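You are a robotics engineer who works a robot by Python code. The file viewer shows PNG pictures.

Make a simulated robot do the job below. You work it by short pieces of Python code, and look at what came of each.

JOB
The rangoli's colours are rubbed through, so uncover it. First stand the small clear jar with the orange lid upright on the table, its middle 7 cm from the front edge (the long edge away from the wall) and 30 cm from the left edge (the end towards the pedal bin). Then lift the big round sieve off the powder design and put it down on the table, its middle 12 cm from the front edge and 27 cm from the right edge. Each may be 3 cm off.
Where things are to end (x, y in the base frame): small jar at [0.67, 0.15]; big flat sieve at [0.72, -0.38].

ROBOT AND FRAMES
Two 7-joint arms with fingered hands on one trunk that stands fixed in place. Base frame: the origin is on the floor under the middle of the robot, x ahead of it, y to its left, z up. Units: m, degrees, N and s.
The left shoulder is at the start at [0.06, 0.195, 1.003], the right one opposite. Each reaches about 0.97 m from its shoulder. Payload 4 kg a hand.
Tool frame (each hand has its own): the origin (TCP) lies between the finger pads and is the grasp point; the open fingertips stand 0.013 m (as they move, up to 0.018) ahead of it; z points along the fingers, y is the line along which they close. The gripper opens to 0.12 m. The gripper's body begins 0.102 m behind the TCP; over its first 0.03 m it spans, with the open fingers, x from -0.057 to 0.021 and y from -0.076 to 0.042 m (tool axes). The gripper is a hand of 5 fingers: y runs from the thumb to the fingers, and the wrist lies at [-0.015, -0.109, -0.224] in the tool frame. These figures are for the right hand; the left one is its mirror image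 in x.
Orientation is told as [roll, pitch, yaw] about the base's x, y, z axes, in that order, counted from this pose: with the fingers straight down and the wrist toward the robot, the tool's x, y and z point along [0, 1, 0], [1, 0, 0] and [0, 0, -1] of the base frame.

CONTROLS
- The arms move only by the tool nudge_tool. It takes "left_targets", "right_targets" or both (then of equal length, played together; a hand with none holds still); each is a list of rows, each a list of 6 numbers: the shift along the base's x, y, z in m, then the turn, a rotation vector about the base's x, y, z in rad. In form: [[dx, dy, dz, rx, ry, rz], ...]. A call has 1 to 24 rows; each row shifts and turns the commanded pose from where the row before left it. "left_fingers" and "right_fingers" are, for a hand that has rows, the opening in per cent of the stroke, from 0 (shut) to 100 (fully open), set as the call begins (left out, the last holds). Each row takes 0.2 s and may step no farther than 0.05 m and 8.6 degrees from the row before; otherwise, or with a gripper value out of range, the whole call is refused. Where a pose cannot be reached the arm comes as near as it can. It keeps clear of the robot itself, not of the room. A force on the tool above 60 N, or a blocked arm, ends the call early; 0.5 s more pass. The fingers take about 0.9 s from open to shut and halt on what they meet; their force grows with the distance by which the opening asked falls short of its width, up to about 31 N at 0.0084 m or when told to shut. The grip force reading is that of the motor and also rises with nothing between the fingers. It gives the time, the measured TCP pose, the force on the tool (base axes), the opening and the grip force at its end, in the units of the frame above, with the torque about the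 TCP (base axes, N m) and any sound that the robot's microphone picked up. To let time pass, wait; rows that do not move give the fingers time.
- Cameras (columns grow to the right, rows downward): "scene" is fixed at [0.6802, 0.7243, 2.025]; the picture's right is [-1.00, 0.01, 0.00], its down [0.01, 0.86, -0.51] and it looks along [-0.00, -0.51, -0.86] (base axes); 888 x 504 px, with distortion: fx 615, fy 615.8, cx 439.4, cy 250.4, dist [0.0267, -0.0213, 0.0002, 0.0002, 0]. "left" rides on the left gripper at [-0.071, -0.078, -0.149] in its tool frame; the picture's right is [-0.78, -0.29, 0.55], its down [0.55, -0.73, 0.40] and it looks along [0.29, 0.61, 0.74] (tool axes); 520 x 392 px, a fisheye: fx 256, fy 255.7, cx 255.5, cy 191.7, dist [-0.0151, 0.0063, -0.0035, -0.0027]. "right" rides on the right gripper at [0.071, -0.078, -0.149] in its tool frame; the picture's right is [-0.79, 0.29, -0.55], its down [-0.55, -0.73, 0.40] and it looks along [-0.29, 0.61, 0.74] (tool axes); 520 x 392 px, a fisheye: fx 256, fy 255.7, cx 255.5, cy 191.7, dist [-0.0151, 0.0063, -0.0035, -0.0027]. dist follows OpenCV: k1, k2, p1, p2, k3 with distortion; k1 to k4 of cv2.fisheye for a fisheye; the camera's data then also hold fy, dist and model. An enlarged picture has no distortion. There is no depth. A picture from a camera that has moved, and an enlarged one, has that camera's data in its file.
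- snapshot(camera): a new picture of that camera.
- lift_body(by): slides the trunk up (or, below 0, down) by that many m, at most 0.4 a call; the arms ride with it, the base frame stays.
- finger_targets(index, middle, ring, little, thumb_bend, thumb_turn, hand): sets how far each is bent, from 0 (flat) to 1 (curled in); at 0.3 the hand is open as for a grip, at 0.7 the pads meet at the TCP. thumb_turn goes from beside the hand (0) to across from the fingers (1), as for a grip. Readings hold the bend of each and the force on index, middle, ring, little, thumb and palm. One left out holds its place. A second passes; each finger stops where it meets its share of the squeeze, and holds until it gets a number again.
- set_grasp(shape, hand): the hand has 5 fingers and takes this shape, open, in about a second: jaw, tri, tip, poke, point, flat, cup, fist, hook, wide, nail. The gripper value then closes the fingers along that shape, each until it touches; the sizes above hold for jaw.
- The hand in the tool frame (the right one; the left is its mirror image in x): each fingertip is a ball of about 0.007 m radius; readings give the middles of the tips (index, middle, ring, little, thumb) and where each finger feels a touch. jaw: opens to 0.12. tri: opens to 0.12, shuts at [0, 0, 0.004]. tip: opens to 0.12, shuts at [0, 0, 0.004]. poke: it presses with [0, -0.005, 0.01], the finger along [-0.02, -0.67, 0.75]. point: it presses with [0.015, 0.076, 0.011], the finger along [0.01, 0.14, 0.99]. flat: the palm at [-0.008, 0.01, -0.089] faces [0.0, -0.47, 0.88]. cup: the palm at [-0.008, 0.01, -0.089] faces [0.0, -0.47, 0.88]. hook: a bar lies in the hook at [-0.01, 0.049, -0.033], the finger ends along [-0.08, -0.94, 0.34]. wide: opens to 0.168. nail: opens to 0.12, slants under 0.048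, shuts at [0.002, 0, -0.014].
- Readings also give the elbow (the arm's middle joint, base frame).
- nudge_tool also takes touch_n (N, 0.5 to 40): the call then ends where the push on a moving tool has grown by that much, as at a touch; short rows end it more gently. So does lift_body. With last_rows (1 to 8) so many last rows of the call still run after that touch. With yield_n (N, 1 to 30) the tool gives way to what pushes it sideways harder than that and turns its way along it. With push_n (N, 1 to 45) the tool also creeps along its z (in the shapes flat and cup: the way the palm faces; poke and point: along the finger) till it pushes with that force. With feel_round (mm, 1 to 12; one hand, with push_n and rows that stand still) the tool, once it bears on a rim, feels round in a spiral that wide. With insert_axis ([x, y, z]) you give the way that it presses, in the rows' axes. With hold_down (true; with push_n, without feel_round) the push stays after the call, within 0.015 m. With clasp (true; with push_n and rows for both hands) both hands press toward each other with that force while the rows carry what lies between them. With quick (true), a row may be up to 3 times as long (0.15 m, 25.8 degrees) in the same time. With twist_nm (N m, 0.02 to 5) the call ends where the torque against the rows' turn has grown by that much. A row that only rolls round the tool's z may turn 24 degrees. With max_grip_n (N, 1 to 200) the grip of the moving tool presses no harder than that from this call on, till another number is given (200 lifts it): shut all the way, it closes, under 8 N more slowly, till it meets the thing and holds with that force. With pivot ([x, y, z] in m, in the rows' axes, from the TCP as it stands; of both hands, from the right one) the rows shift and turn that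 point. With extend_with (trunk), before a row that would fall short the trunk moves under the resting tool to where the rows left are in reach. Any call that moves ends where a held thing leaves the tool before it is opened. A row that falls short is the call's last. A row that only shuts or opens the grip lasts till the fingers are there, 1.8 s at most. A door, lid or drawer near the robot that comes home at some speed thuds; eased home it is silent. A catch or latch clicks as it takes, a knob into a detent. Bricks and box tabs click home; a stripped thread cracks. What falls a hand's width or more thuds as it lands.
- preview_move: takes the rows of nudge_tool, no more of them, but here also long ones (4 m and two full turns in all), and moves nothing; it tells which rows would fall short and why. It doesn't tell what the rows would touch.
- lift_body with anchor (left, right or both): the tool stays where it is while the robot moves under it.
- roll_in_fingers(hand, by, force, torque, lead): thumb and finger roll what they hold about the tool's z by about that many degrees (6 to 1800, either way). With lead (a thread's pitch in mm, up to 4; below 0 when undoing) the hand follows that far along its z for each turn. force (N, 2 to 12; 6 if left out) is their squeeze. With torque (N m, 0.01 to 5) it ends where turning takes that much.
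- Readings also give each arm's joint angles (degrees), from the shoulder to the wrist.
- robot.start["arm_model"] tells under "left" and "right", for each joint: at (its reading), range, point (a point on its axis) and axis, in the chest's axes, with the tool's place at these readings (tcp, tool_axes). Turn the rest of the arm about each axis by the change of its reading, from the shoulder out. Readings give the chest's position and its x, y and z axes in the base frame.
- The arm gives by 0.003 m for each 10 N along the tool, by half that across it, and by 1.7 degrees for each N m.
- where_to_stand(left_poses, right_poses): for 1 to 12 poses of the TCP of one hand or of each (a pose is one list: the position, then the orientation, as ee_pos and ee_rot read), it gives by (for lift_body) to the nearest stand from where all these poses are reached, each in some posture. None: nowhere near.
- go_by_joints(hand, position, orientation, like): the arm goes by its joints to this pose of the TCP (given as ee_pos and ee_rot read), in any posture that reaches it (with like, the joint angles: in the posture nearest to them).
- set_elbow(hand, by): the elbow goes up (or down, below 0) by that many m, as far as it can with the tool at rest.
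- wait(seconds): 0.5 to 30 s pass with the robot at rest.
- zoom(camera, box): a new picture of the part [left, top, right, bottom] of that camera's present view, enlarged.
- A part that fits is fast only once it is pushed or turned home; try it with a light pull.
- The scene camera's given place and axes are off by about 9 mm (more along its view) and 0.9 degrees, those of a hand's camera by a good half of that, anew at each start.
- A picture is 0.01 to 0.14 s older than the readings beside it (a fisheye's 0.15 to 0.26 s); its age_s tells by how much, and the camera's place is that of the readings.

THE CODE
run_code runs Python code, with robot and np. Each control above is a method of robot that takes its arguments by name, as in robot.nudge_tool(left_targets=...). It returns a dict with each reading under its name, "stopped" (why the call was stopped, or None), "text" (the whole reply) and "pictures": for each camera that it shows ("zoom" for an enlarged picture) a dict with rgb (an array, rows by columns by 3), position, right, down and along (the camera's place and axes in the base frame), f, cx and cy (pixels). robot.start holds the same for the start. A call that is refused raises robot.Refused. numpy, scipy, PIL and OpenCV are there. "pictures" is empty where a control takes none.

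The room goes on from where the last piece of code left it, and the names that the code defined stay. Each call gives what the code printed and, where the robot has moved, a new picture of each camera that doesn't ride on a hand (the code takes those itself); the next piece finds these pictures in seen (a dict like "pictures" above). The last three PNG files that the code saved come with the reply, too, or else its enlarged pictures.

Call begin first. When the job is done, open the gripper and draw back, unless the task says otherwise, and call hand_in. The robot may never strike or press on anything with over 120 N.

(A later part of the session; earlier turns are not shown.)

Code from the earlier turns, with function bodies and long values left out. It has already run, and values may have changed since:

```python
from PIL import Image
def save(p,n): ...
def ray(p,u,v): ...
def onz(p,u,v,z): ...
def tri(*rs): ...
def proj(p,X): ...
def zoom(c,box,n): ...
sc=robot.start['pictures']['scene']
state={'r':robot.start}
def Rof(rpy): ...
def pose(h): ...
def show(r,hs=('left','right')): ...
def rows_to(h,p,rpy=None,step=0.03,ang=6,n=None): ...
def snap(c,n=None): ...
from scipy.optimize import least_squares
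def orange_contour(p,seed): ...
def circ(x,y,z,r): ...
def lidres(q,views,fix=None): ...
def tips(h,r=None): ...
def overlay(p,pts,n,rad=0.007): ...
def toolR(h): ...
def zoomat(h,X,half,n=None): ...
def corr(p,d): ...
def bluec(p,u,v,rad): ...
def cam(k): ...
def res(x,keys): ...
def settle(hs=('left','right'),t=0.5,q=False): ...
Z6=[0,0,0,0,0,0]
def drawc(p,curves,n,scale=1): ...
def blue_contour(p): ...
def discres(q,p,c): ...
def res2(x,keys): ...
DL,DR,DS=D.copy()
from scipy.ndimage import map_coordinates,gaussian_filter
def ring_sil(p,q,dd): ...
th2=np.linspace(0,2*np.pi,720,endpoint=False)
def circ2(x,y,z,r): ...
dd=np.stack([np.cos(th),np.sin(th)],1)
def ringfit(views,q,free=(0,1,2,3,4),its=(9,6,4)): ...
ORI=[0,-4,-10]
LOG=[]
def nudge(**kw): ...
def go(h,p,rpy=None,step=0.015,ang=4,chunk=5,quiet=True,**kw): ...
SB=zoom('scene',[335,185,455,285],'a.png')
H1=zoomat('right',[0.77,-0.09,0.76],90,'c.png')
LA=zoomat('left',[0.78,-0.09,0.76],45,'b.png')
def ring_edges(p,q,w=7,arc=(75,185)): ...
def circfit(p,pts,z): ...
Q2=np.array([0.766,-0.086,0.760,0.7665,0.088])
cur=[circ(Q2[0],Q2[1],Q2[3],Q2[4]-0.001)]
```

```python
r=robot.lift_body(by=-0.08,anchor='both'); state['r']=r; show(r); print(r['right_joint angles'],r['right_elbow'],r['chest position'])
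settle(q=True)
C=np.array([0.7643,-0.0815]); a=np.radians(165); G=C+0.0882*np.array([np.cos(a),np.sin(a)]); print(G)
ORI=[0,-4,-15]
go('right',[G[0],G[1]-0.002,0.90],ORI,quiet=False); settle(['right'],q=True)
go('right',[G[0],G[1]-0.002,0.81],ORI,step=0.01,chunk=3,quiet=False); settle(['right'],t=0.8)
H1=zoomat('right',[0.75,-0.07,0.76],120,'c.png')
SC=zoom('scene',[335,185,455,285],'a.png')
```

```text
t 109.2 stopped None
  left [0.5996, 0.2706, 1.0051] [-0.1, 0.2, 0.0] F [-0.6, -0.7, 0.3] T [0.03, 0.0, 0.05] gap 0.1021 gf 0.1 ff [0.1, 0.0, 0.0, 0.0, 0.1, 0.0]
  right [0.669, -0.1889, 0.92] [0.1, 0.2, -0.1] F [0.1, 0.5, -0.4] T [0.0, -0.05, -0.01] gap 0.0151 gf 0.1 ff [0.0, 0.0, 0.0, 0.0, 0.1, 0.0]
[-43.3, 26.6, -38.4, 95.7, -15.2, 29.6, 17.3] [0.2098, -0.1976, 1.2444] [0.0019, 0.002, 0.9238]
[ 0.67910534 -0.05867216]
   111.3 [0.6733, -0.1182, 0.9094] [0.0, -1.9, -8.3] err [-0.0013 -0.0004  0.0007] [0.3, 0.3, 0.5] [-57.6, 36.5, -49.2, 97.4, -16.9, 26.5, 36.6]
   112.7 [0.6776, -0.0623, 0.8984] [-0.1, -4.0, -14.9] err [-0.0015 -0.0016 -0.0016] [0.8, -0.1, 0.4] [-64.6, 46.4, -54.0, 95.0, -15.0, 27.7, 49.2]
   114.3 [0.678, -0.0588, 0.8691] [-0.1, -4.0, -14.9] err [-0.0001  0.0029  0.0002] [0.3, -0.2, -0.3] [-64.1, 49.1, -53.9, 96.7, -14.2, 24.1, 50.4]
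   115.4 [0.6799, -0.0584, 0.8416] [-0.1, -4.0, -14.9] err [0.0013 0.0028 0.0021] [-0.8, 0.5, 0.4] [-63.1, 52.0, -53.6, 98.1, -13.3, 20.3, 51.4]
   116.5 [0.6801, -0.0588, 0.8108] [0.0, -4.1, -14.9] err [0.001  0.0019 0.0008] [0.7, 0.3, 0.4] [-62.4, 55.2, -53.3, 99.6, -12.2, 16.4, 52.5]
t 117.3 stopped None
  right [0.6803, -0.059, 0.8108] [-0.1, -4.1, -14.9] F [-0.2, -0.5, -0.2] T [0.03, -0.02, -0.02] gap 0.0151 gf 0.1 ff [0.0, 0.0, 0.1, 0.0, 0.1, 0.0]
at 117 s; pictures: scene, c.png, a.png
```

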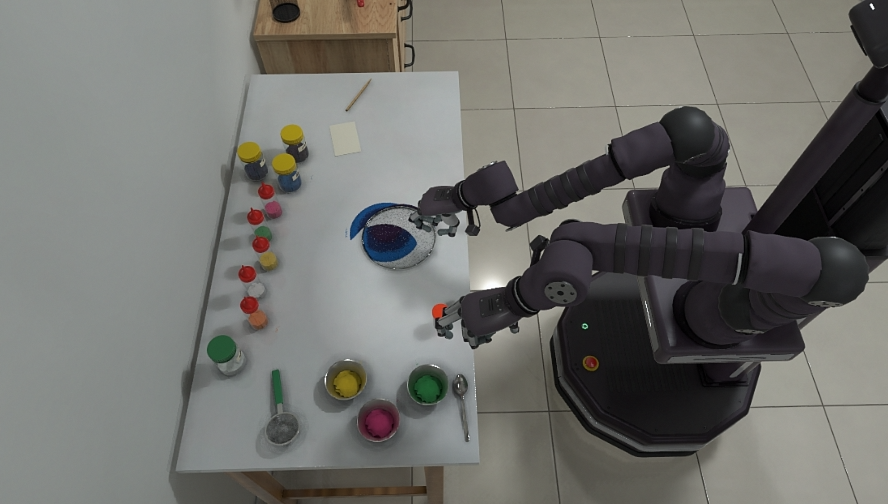

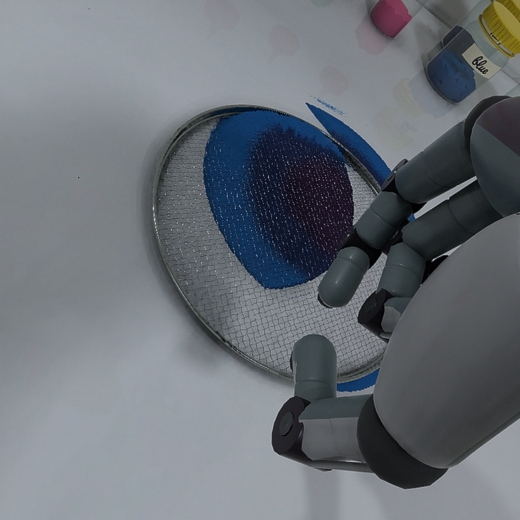

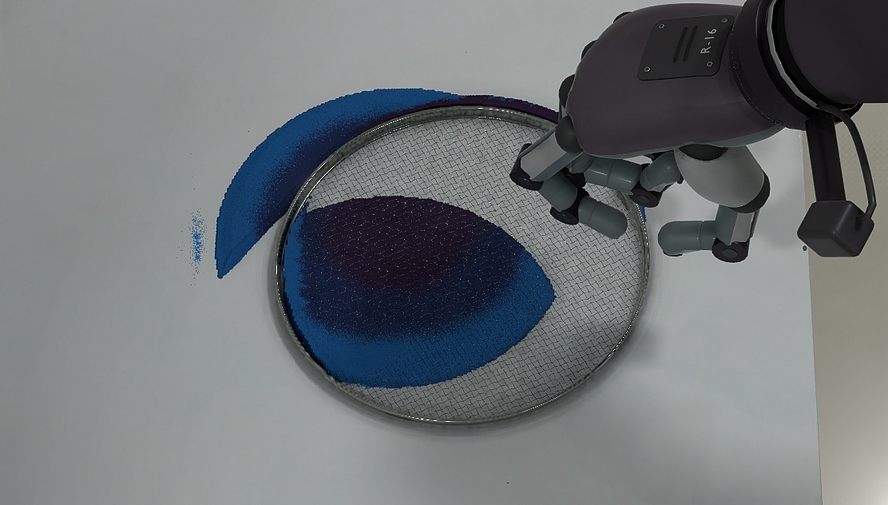

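```python
go('right',[G[0]+0.001,G[1]-0.002,0.768],ORI,step=0.006,chunk=4,quiet=False,touch_n=3); r=settle(['right'],t=0.8); print(tips('right')[[0,4]].round(4), 'radii',np.linalg.norm(tips('right')[[0,4],:2]-C,axis=1))
H2=zoomat('right',[G[0],G[1],0.77],45,'a.png')
drawc(corr(H2,DR),[circ2(C[0],C[1],0.7665,0.0882)[::3]],'b.png',1)
c=proj(corr(sc,DS),[G[0],G[1],0.77])[0]
SD=zoom('scene',[int(c[0]-35),int(c[1]-30),int(c[0]+35),int(c[1]+30)],'c.png')
```

```text
118.6 [0.6817, -0.0587, 0.789] [-0.1, -4.1, -14.9] err [ 0.0015  0.0011 -0.0004] [0.4, -0.4, -0.1] [-61.5, 57.5, -52.9, 100.1, -11.4, 13.9, 53.1]
   119.9 [0.6813, -0.0609, 0.7691] [-0.1, -4.0, -14.9] err [ 0.0012 -0.0002  0.0011] [-0.2, 0.4, 0.1] [-60.7, 59.8, -52.6, 100.6, -10.5, 11.5, 53.6]
t 120.7 stopped None
  right [0.6813, -0.0609, 0.769] [-0.1, -4.1, -14.9] F [-0.2, -0.4, -0.3] T [0.02, -0.01, -0.01] gap 0.0151 gf 0.1 ff [0.0, 0.0, 0.0, 0.1, 0.1, 0.0]
[[ 0.6958 -0.0627  0.7832]
 [ 0.6662 -0.0548  0.7821]] radii [0.07108436 0.10168397]
at 121 s; pictures: scene, a.png, b.png, c.png
```

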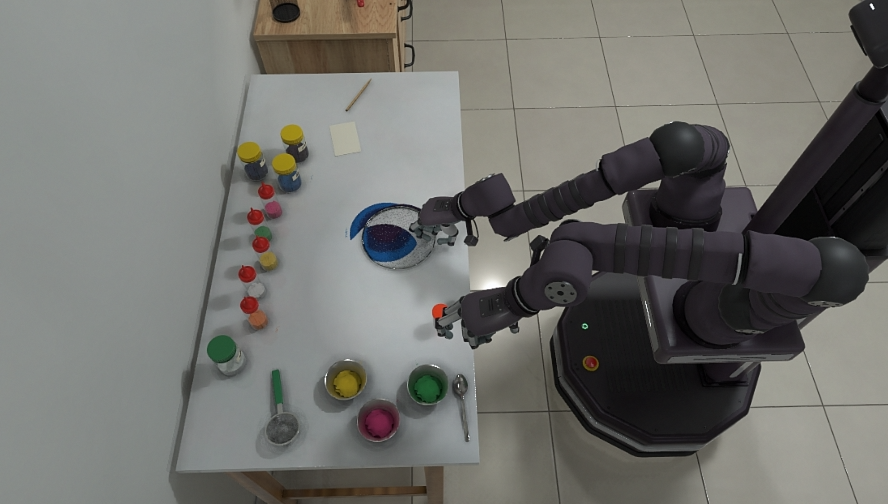

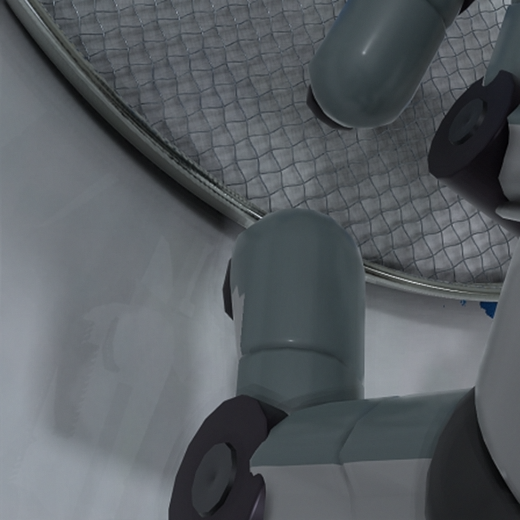

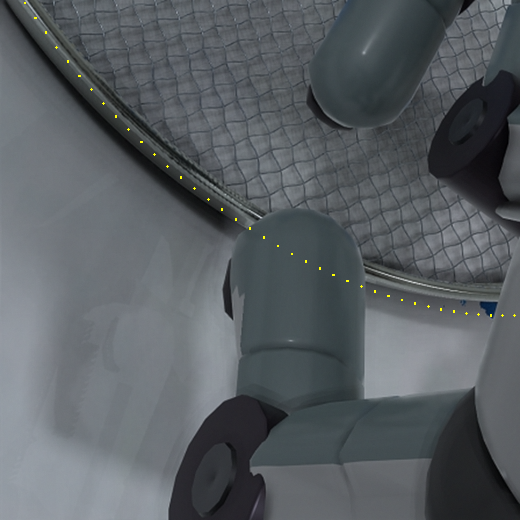

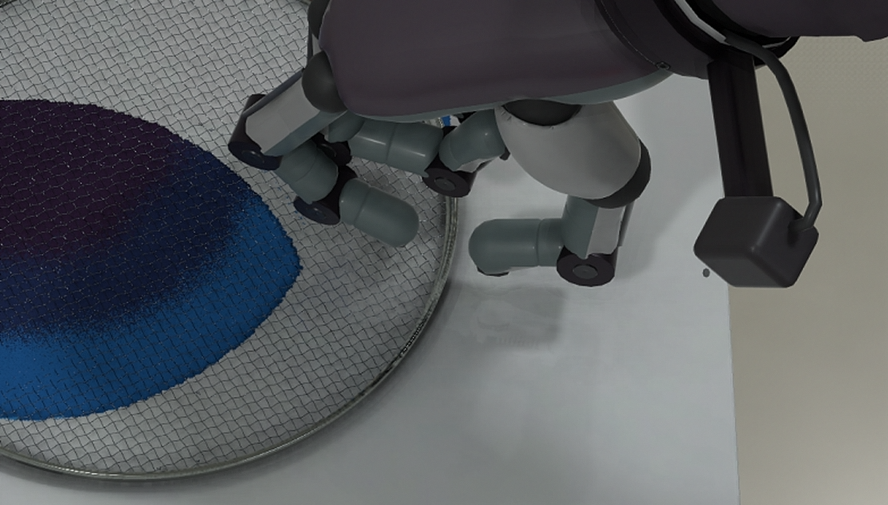

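```python
r=nudge(right_targets=[[0,0,-0.001,0,0,0]]*15,touch_n=1.2); show(r,['right'])
r=settle(['right'],t=0.8); print(r['right_mean force'],tips('right')[[0,4]].round(4), 'radii',np.linalg.norm(tips('right')[[0,4],:2]-C,axis=1))
H2=zoomat('right',[G[0],G[1],0.77],45,'a.png')
SD=zoom('scene',[int(c[0]-35),int(c[1]-30),int(c[0]+35),int(c[1]+30)],'c.png')
```

```text
t 124.0 stopped None
  right [0.68, -0.061, 0.7542] [-0.1, -4.1, -14.9] F [-0.5, -0.1, 0.9] T [0.02, 0.0, -0.01] gap 0.0152 gf 0.0 ff [0.0, 0.1, 0.0, 0.0, 0.9, 0.0]
   right_touch [None, None, None, None, [0.002, -0.0149, -0.0066]]
t 124.8 stopped None
  right [0.6799, -0.061, 0.7539] [-0.1, -4.1, -14.9] F [0.5, 0.4, 0.5] T [0.02, 0.0, -0.01] gap 0.0155 gf 0.1 ff [0.1, 0.0, 0.0, 0.0, 0.7, 0.0]
   right_touch [None, None, None, None, [0.0024, -0.0171, -0.0072]]
[0.08, 0.11, 0.96] [[ 0.6944 -0.0628  0.7681]
 [ 0.6652 -0.0556  0.7679]] radii [0.07240926 0.10247649]
at 125 s; pictures: scene, a.png, c.png
```

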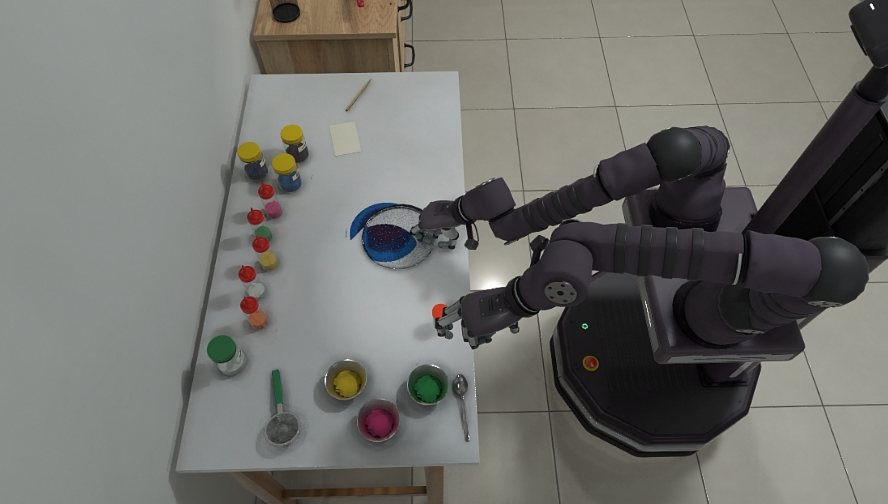

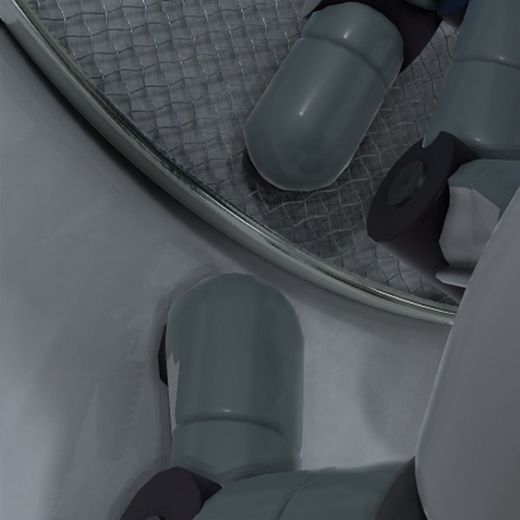

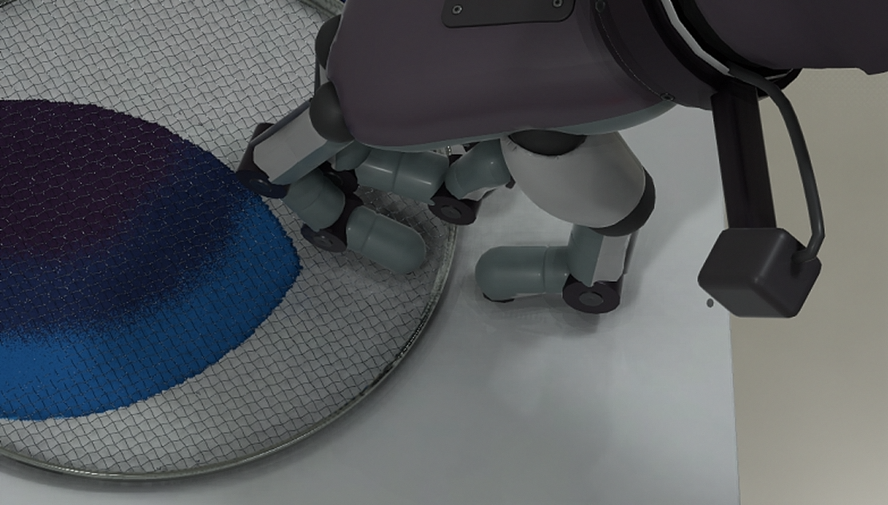

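```python
u=np.array([np.cos(np.radians(-15)),np.sin(np.radians(-15)),0])
nudge(right_targets=[list(np.r_[u*0.0015,0,0,0]),Z6,Z6]); 
r=nudge(right_targets=[Z6]*6,right_fingers=0,max_grip_n=15); show(r,['right'])
r=settle(['right'],t=1); print(r['right_mean force'],r['right_fingertips'],tips('right')[[0,4]].round(4), 'radii',np.linalg.norm(tips('right')[[0,4],:2]-C,axis=1))
H2=zoomat('right',[G[0],G[1],0.77],45,'a.png')
SD=zoom('scene',[335,185,455,285],'c.png')
```

```text
t 127.7 stopped None
  right [0.6825, -0.0604, 0.7547] [-0.1, -4.1, -14.9] F [0.6, -0.4, 2.1] T [0.02, -0.03, -0.01] gap 0.0003 gf 5.1 ff [4.1, 0.0, 0.0, 0.0, 3.3, 0.0]
   right_touch [[-0.0002, 0.0001, -0.0082], None, None, None, [0.0016, -0.0041, -0.011]]
t 128.7 stopped None
  right [0.6825, -0.0604, 0.7547] [-0.1, -4.1, -14.9] F [0.3, -0.3, 2.5] T [-0.01, 0.0, 0.04] gap 0.0003 gf 5.5 ff [4.1, 0.0, 0.0, 0.1, 3.3, 0.0]
   right_touch [[-0.0012, -0.0002, -0.0075], None, None, None, [0.0018, -0.0043, -0.0105]]
[0.6, -0.23, 1.85] [[0.0019, 0.0055, -0.0129], [-0.0076, -0.0068, -0.0621], [-0.0248, -0.0088, -0.0707], [-0.0368, -0.0106, -0.0768], [0.002, -0.0091, -0.0152]] [[ 0.6874 -0.0597  0.768 ]
 [ 0.6732 -0.0558  0.7692]] radii [0.07992146 0.0946484 ]
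at 129 s; pictures: scene, a.png, c.png
```

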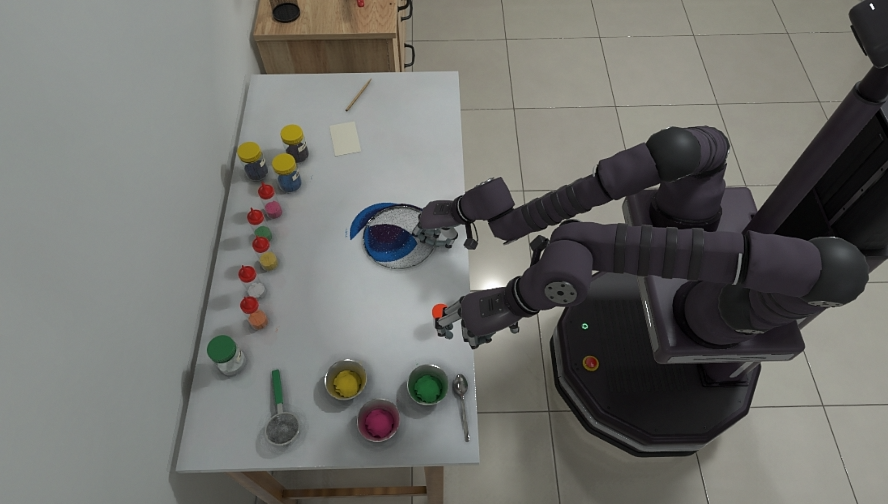

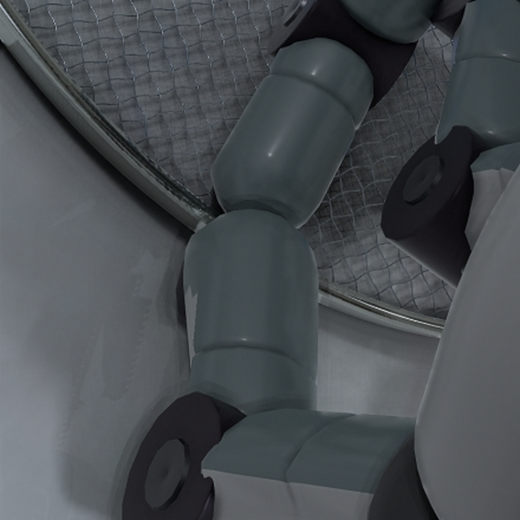

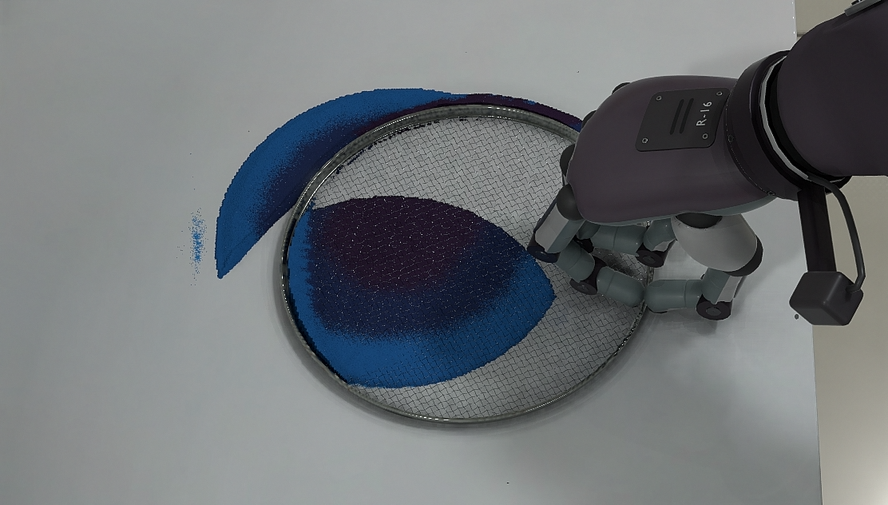

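```python
def rd(r,h='right'):
    print(r['t'],r[h+'_ee_pos'],r[h+'_ee_rot'],'mF',r.get(h+'_mean force'),'T',r[h+'_wrist_torque'],'gf',r[h+'_grip_force'],'ff',r[h+'_finger forces'],'tips',r[h+'_fingertips'][0],r[h+'_fingertips'][4],'touch',r.get(h+'_touch'),r[h+'_bend'])
r=nudge(right_targets=[Z6]*6,right_fingers=0,max_grip_n=25); rd(r)
r=settle(q=True,t=1); rd(r)
```

```text
130.0 [0.6825, -0.0604, 0.7547] [-0.1, -4.1, -14.9] mF [0.71, 0.13, 1.89] T [-0.01, 0.01, 0.05] gf 5.2 ff [3.8, 0.0, 0.0, 0.0, 3.2, 0.0] tips [0.0019, 0.0055, -0.0129] [0.002, -0.0091, -0.0152] touch [[-0.0015, 0.0, -0.0081], None, None, None, [0.0021, -0.0047, -0.0113]] [0.75, 0.95, 0.98, 0.98, 0.55, 1.0]
131.0 [0.6825, -0.0604, 0.7547] [-0.1, -4.1, -14.9] mF [0.64, -0.07, 1.93] T [0.02, -0.02, 0.02] gf 5.2 ff [3.8, 0.0, 0.0, 0.1, 3.3, 0.0] tips [0.0019, 0.0055, -0.0129] [0.002, -0.0091, -0.0152] touch [[-0.001, -0.0006, -0.0087], None, None, None, [0.002, -0.0042, -0.0106]] [0.75, 0.95, 0.98, 0.98, 0.55, 1.0]
at 131 s; pictures: scene
```

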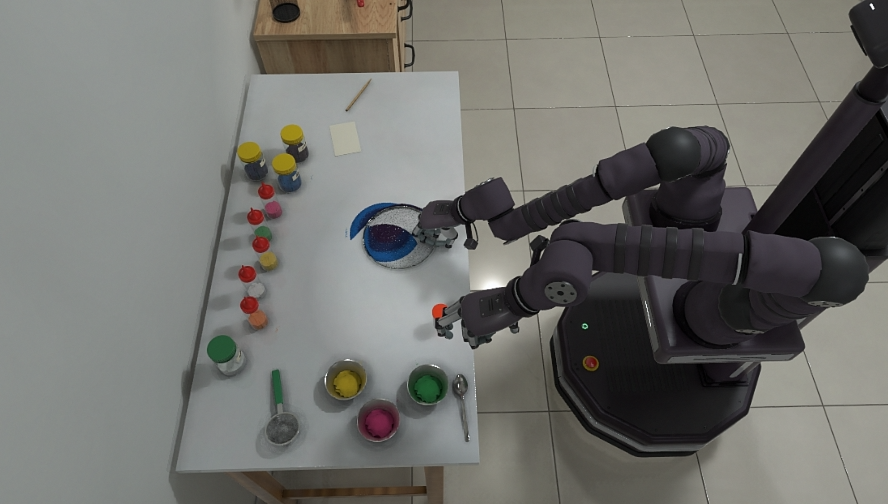

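```python
LA0=zoomat('left',[0.76,-0.08,0.765],36,'l0.png')
for i in range(2):
    r=nudge(right_targets=[[0,0,0.001,0,0,0]]*4); rd(r)
r=settle(q=True,t=1.5); rd(r)
SE=zoom('scene',[335,185,455,285],'c.png')
LA1=zoomat('left',[0.76,-0.08,0.765],36,'l1.png')
Image.fromarray(np.hstack([LA0['rgb'],LA1['rgb']])).save('b.png')
H3=zoomat('right',[G[0],G[1],0.77],45,'a.png')
```

```text
132.0 [0.681, -0.0612, 0.7563] [-0.1, -4.1, -14.9] mF None T [0.01, 0.0, 0.0] gf 4.6 ff [2.6, 0.0, 0.1, 0.0, 2.5, 0.1] tips [0.0035, 0.0047, -0.0128] [0.002, -0.0091, -0.0152] touch [[-0.0005, -0.0005, -0.0083], None, None, None, [0.0011, -0.0042, -0.009]] [0.75, 0.95, 0.97, 0.98, 0.56, 1.0]
133.4 [0.681, -0.0598, 0.7616] [-0.1, -4.1, -14.9] mF None T [-0.03, 0.0, 0.0] gf 16.4 ff [10.4, 0.0, 0.1, 0.0, 11.4, 0.1] tips [0.0037, 0.0048, -0.0123] [0.0029, -0.0093, -0.0145] touch [[0.0044, -0.0009, -0.008], None, None, None, [0.003, -0.0044, -0.0074]] [0.75, 0.98, 0.99, 1.0, 0.57, 1.0]
134.9 [0.681, -0.0598, 0.7615] [-0.1, -4.1, -14.9] mF [-0.16, -0.21, -0.16] T [0.01, 0.0, 0.02] gf 24.9 ff [0.0, 0.0, 0.0, 0.1, 0.1, 0.0] tips [0.0033, 0.0014, -0.0135] [0.003, -0.0069, -0.015] touch None [0.75, 1.0, 1.0, 1.0, 0.58, 1.0]
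at 135 s; pictures: scene, l1.png, b.png, a.png
```

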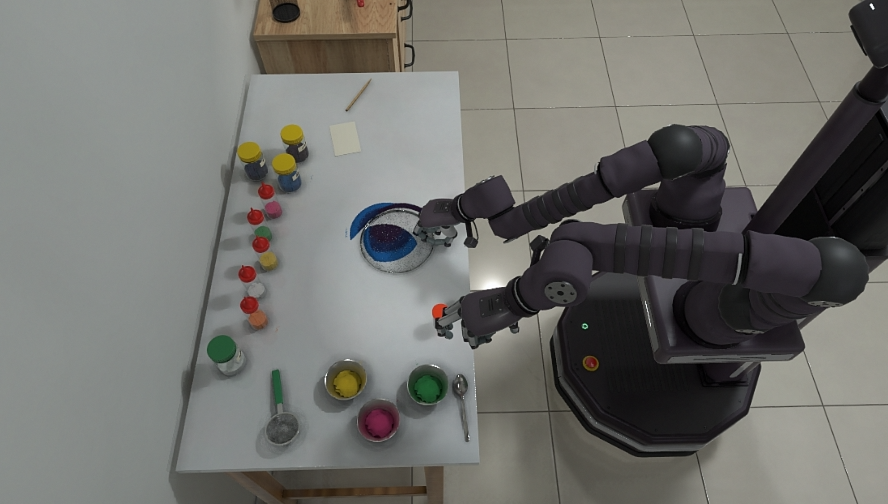

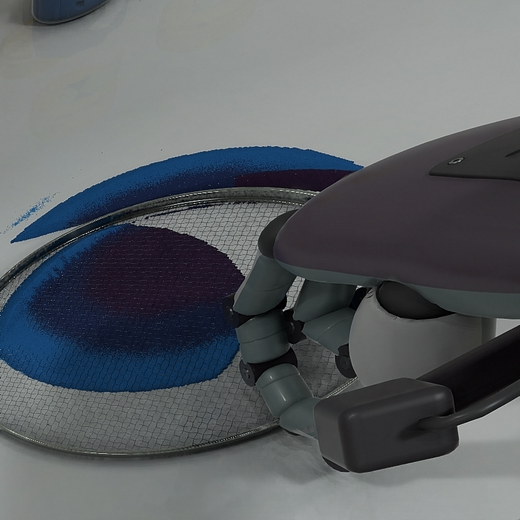

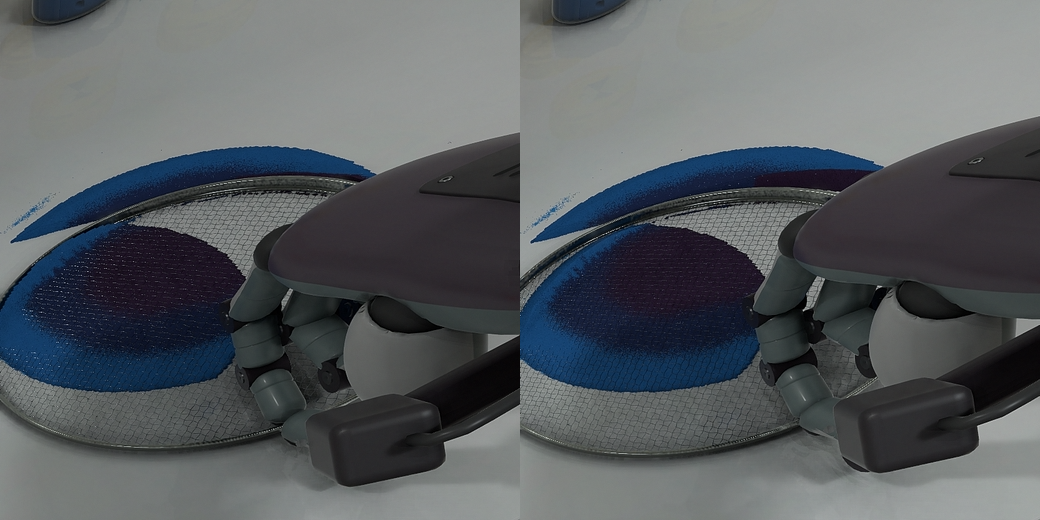

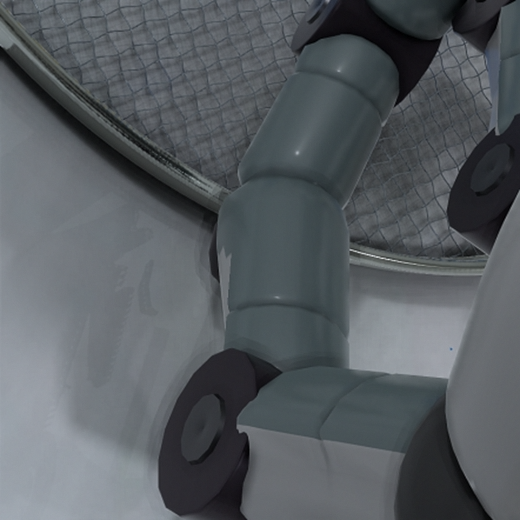

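```python
go('right',pose('right')[0]+[0,0,0.04],ORI,step=0.005,chunk=4)
go('right',[0.68,-0.06,0.92],ORI); 
go('right',[0.68,-0.18,1.05],[59,0,0],step=0.02,ang=6); settle(['right'])
SB=zoom('scene',[335,185,455,285],'a.png')
r=robot.set_grasp(shape='wide',hand='right'); state['r']=r; settle(q=True); print(state['r']['right_fingertips'],state['r']['right_finger_gap'],state['r']['right_bend'])
for i,f in enumerate([100,85]):
    nudge(right_targets=[Z6]*5,right_fingers=f); r=settle(['right'])
    print(f,r['right_fingertips'],r['right_bend'])
    c=proj(corr(sc,DS),pose('right')[0]+np.array([0,-0.025,0.015]))[0]
    zoom('scene',[int(c[0]-72),int(c[1]-40),int(c[0]+72),int(c[1]+40)],f'v{i}.png')
```

```text
t 146.0 stopped None
  right [0.6778, -0.1813, 1.0498] [59.2, 0.0, 0.0] F [0.0, 0.9, 0.3] T [0.01, 0.01, 0.02] gap 0.0 gf 25.5 ff [0.0, 0.0, 0.0, 0.1, 0.1, 0.0]
[[0.006, 0.0915, -0.0127], [-0.0104, 0.0908, -0.0134], [-0.0267, 0.0914, -0.0169], [-0.0466, 0.0913, -0.0364], [0.0004, -0.0905, -0.0164]] 0.1673 [0.18, 0.19, 0.17, 0.04, 0.0, 1.0]
t 149.0 stopped None
  right [0.6778, -0.1813, 1.0498] [59.2, 0.0, 0.0] F [-0.4, -0.4, 0.7] T [-0.04, -0.02, 0.03] gap 0.1673 gf 0.0 ff [0.0, 0.0, 0.0, 0.0, 0.1, 0.0]
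100 [[0.006, 0.0915, -0.0127], [-0.0104, 0.0908, -0.0134], [-0.0267, 0.0914, -0.0169], [-0.0466, 0.0913, -0.0364], [0.0004, -0.0905, -0.0164]] [0.18, 0.19, 0.17, 0.04, 0.0, 1.0]
t 151.5 stopped None
  right [0.6778, -0.1813, 1.0497] [59.2, 0.0, 0.0] F [0.2, 0.1, 0.7] T [-0.05, 0.02, 0.01] gap 0.1427 gf 0.1 ff [0.0, 0.0, 0.1, 0.1, 0.0, 0.0]
85 [[0.0057, 0.079, -0.0024], [-0.0113, 0.0787, -0.0024], [-0.0271, 0.0793, -0.0077], [-0.0432, 0.0803, -0.0253], [-0.0001, -0.0777, -0.0053]] [0.24, 0.25, 0.24, 0.18, 0.05, 1.0]
at 152 s; pictures: scene, a.png, v0.png, v1.png
```

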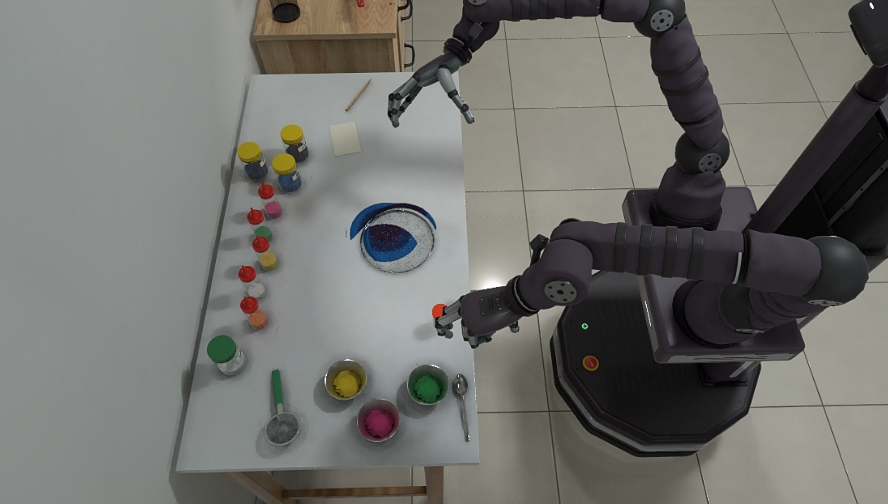

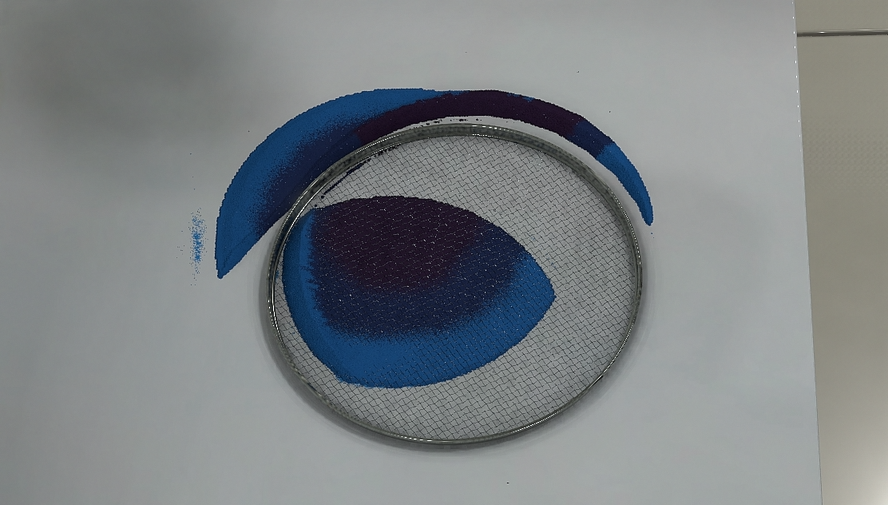

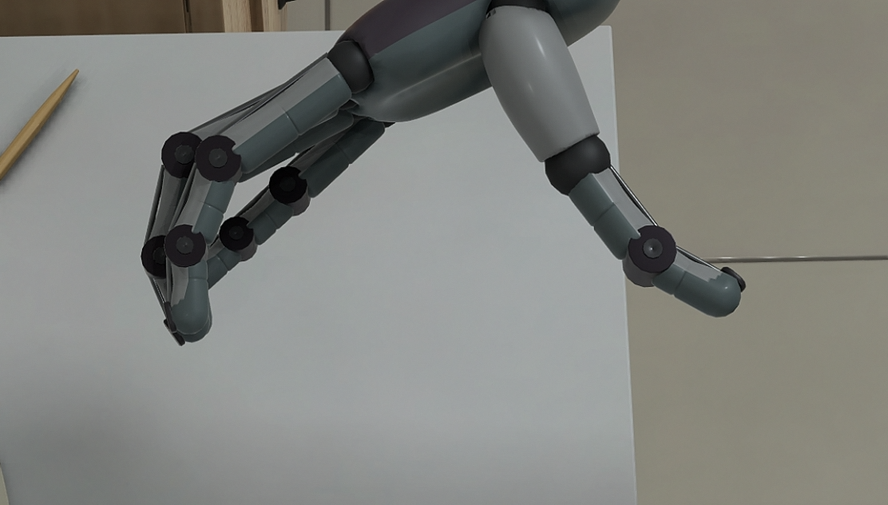

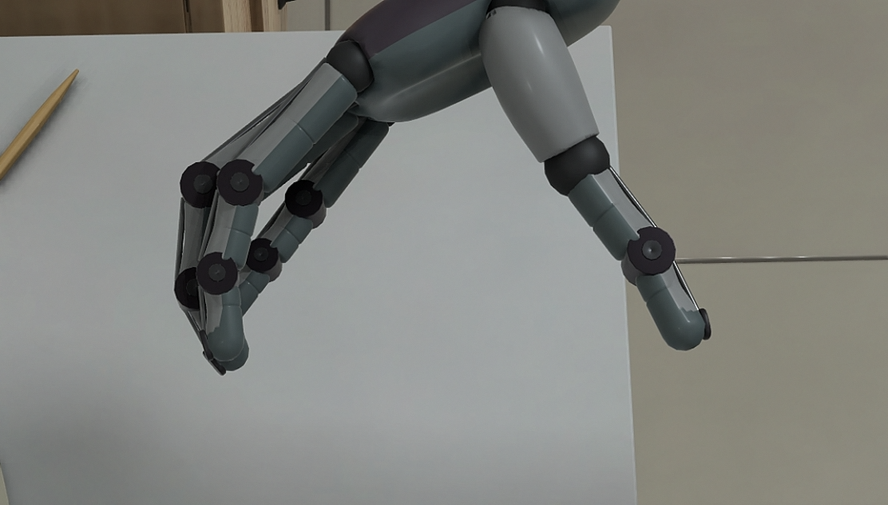

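```python
for i,(f,t) in enumerate([(0.15,0.1),(0.1,0.2),(0.03,0.3)]):
    r=robot.finger_targets(hand='right',index=f,middle=f,ring=f,little=f,thumb_bend=t,thumb_turn=1); state['r']=r
    r=settle(q=True,t=1.0); T=np.array(r['right_fingertips'])
    print(f,t,r['right_fingertips'],r['right_bend'],np.linalg.norm(T[:4]-T[4],axis=1).round(4))
    zoom('scene',[int(c[0]-85),int(c[1]-45),int(c[0]+72),int(c[1]+40)],f'v{i}.png')
```

```text
0.15 0.1 [[0.0091, 0.0942, -0.0073], [-0.0112, 0.0986, -0.0009], [-0.0298, 0.0951, -0.0073], [-0.0484, 0.0828, -0.0267], [0.0019, -0.0829, -0.0069]] [0.15, 0.15, 0.15, 0.14, 0.09, 0.97] [0.1772 0.1821 0.1808 0.1743]
0.1 0.2 [[0.0087, 0.1031, -0.0117], [-0.011, 0.1091, -0.0052], [-0.0309, 0.1041, -0.0127], [-0.0508, 0.0873, -0.0315], [0.0008, -0.0748, -0.0023]] [0.1, 0.1, 0.1, 0.08, 0.22, 0.96] [0.1783 0.1843 0.182  0.1726]
0.03 0.3 [[0.0108, 0.1122, -0.0216], [-0.0112, 0.1229, -0.0139], [-0.0324, 0.1153, -0.0207], [-0.0553, 0.0934, -0.0379], [0.0003, -0.0672, 0.0007]] [0.03, 0.03, 0.03, 0.01, 0.31, 0.98] [0.1811 0.191  0.1866 0.1743]
at 158 s; pictures: scene, v0.png, v1.png, v2.png
```

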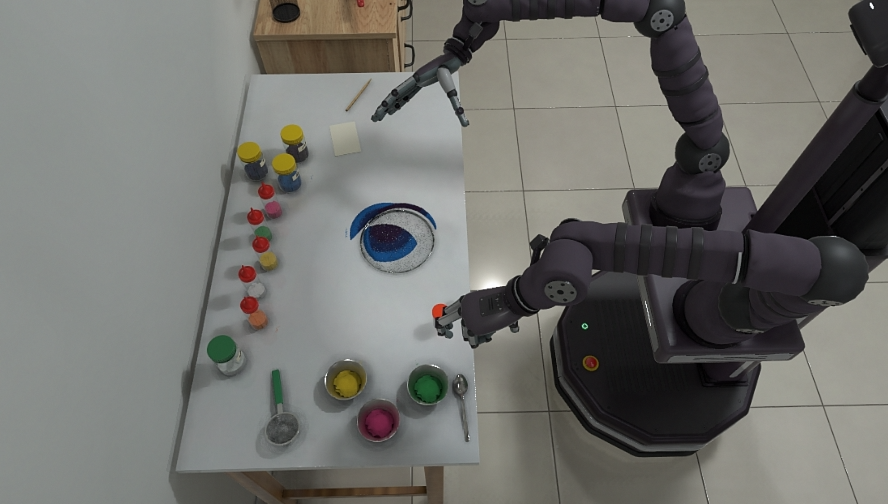

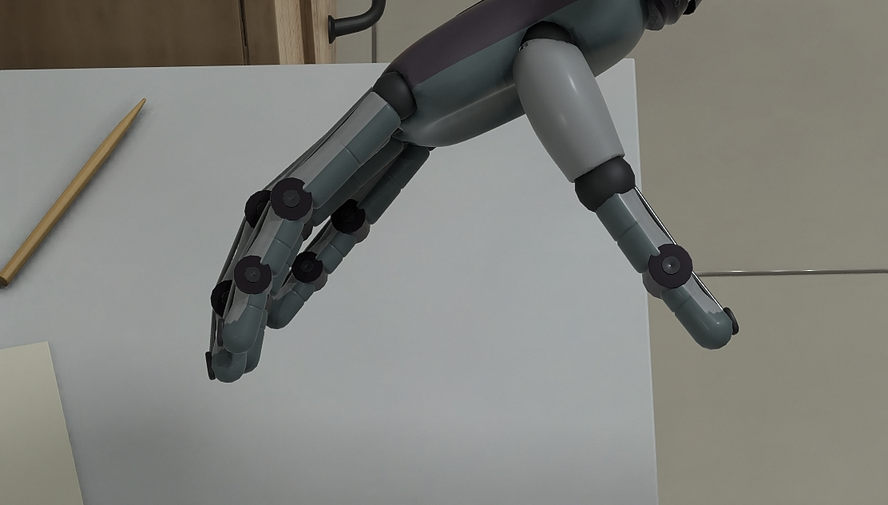

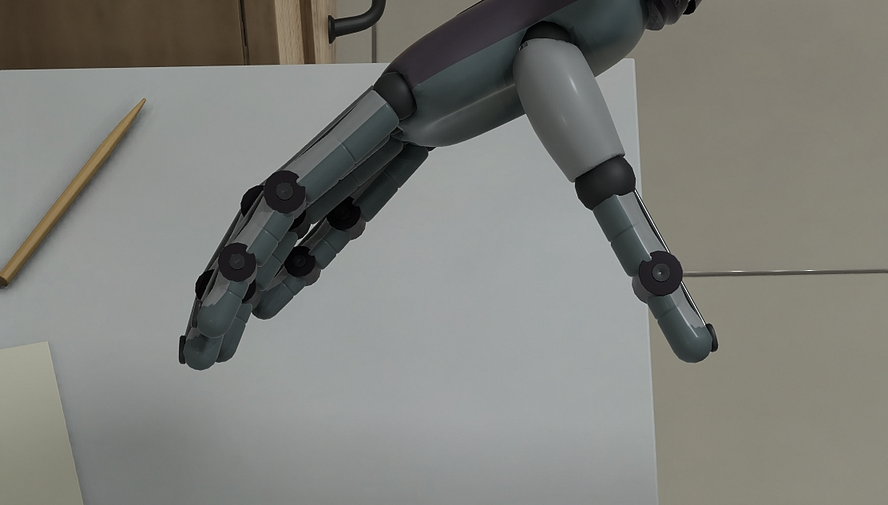

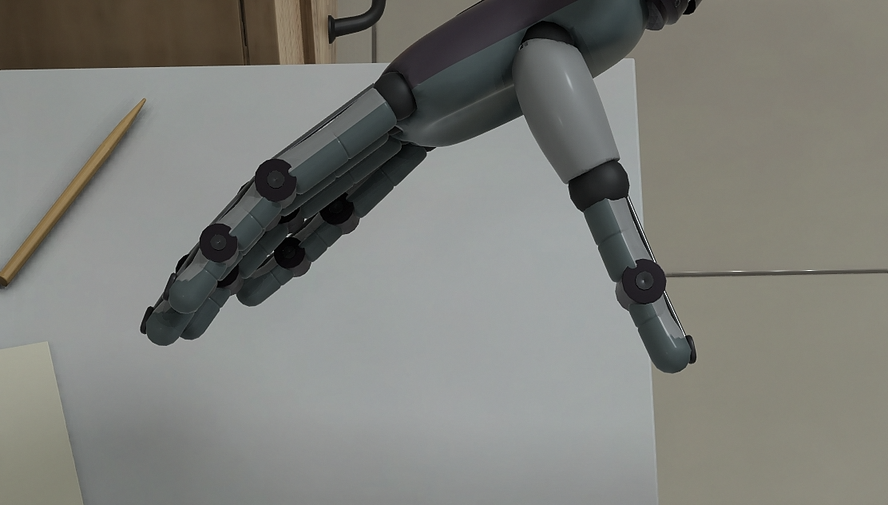

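```python
for h in ('right','left'):
    if h=='left':
        r=robot.set_grasp(shape='jaw',hand='left'); state['r']=r
    r=robot.finger_targets(hand=h,index=0.1,middle=0.03,ring=0.0,little=0.0,thumb_bend=0.0,thumb_turn=0.0); state['r']=r
r=settle(t=2.0)
for h in ('right','left'): print(h,r[h+'_fingertips'],r[h+'_bend'])
zoom('scene',[int(c[0]-85),int(c[1]-45),int(c[0]+72),int(c[1]+40)],f'v0.png')
snap('right','v1.png')
pts=[(270,290),(296,212),(370,146),(470,125),(560,148),(620,205),(641,275),(606,372),(535,422),(445,441),(360,418),(296,362)]
print(circfit(corr(SB,DS),pts,0.766))
```

```text
t 163.7 stopped None
  left [0.598, 0.2693, 1.0031] [0.0, 0.2, 0.0] F [-0.8, 0.2, -0.7] T [-0.01, 0.0, 0.04] gap 0.1709 gf 0.1 ff [0.0, 0.1, 0.0, 0.0, 0.0, 0.1]
  right [0.6778, -0.1813, 1.0498] [59.2, 0.0, 0.0] F [0.6, -0.4, -1.1] T [-0.01, 0.02, -0.02] gap 0.1945 gf 0.0 ff [0.1, 0.0, 0.0, 0.1, 0.0, 0.0]
right [[0.0101, 0.1033, -0.0132], [-0.0112, 0.1229, -0.0139], [-0.0331, 0.1188, -0.0246], [-0.057, 0.0962, -0.042], [0.1239, -0.0475, -0.1041]] [0.1, 0.03, 0.0, 0.0, 0.06, 0.0]
left [[-0.0102, 0.1022, -0.0117], [0.0107, 0.1058, -0.0055], [0.0324, 0.1044, -0.0147], [0.0544, 0.0875, -0.0325], [-0.0156, -0.083, -0.0077]] [0.1, 0.12, 0.1, 0.09, 0.09, 0.9]
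(array([ 0.7673, -0.07  ,  0.0883]), np.float64(0.0009))
at 164 s; pictures: scene, v0.png, v1.png
```

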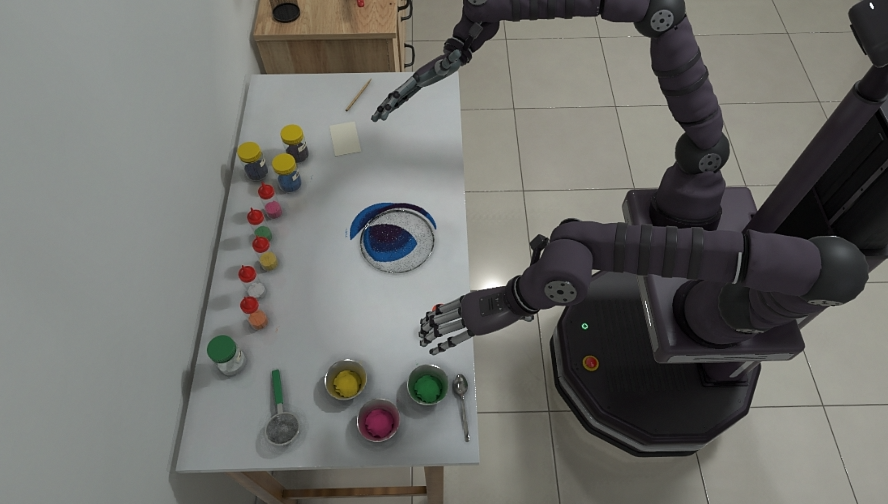

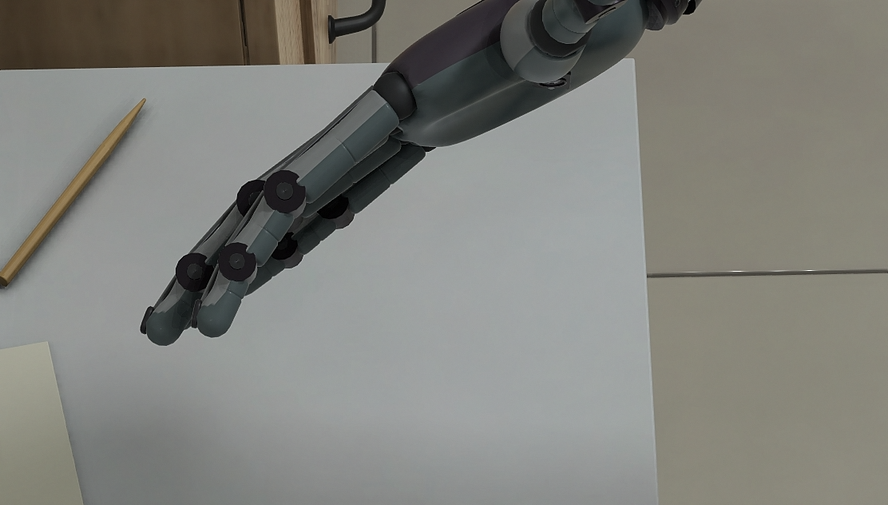

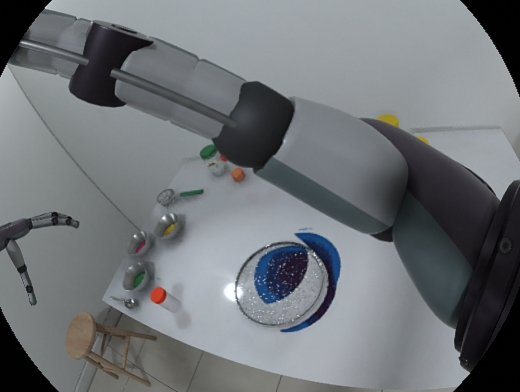

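```python
nudge(left_targets=[Z6],max_grip_n=25)
r=robot.finger_targets(hand='left',index=0.1,middle=0.03,ring=0.0,little=0.0,thumb_bend=0.0,thumb_turn=0.0); state['r']=r
ims=[]
for tb,tt in [(0.0,0.5),(0.6,0.0),(1.0,0.0),(1.0,0.5)]:
    r=robot.finger_targets(hand='right',thumb_bend=tb,thumb_turn=tt); state['r']=r
    r=settle(q=True,t=1.5); print(tb,tt,r['right_fingertips'][4],r['right_bend'],r['right_finger forces'])
    ims.append(snap('right')['rgb'])
Image.fromarray(np.vstack([np.hstack(ims[:2]),np.hstack(ims[2:])])).save('a.png')
print(r['left_fingertips'],r['left_bend'])
```

```text
0.0 0.5 [0.0819, -0.0796, -0.038] [0.1, 0.03, 0.0, 0.0, 0.0, 0.5] [0.0, 0.1, 0.0, 0.0, 0.0, 0.0]
0.6 0.0 [0.1133, 0.0071, -0.0779] [0.1, 0.03, 0.0, 0.0, 0.45, 0.07] [0.0, 0.0, 0.0, 0.0, 0.0, 0.0]
1.0 0.0 [0.0474, 0.052, -0.0651] [0.1, 0.03, 0.0, 0.0, 1.0, 0.0] [0.0, 0.0, 0.0, 0.0, 0.1, 0.0]
1.0 0.5 [0.0404, 0.0435, -0.0492] [0.1, 0.03, 0.0, 0.0, 1.0, 0.34] [0.1, 0.0, 0.0, 0.1, 0.0, 0.0]
[[-0.0102, 0.1022, -0.0117], [0.0111, 0.1234, -0.0149], [0.0333, 0.1189, -0.0248], [0.0576, 0.0931, -0.0401], [-0.1235, -0.0487, -0.1042]] [0.1, 0.03, 0.0, 0.0, 0.05, 0.06]
at 178 s; pictures: scene, a.png
```

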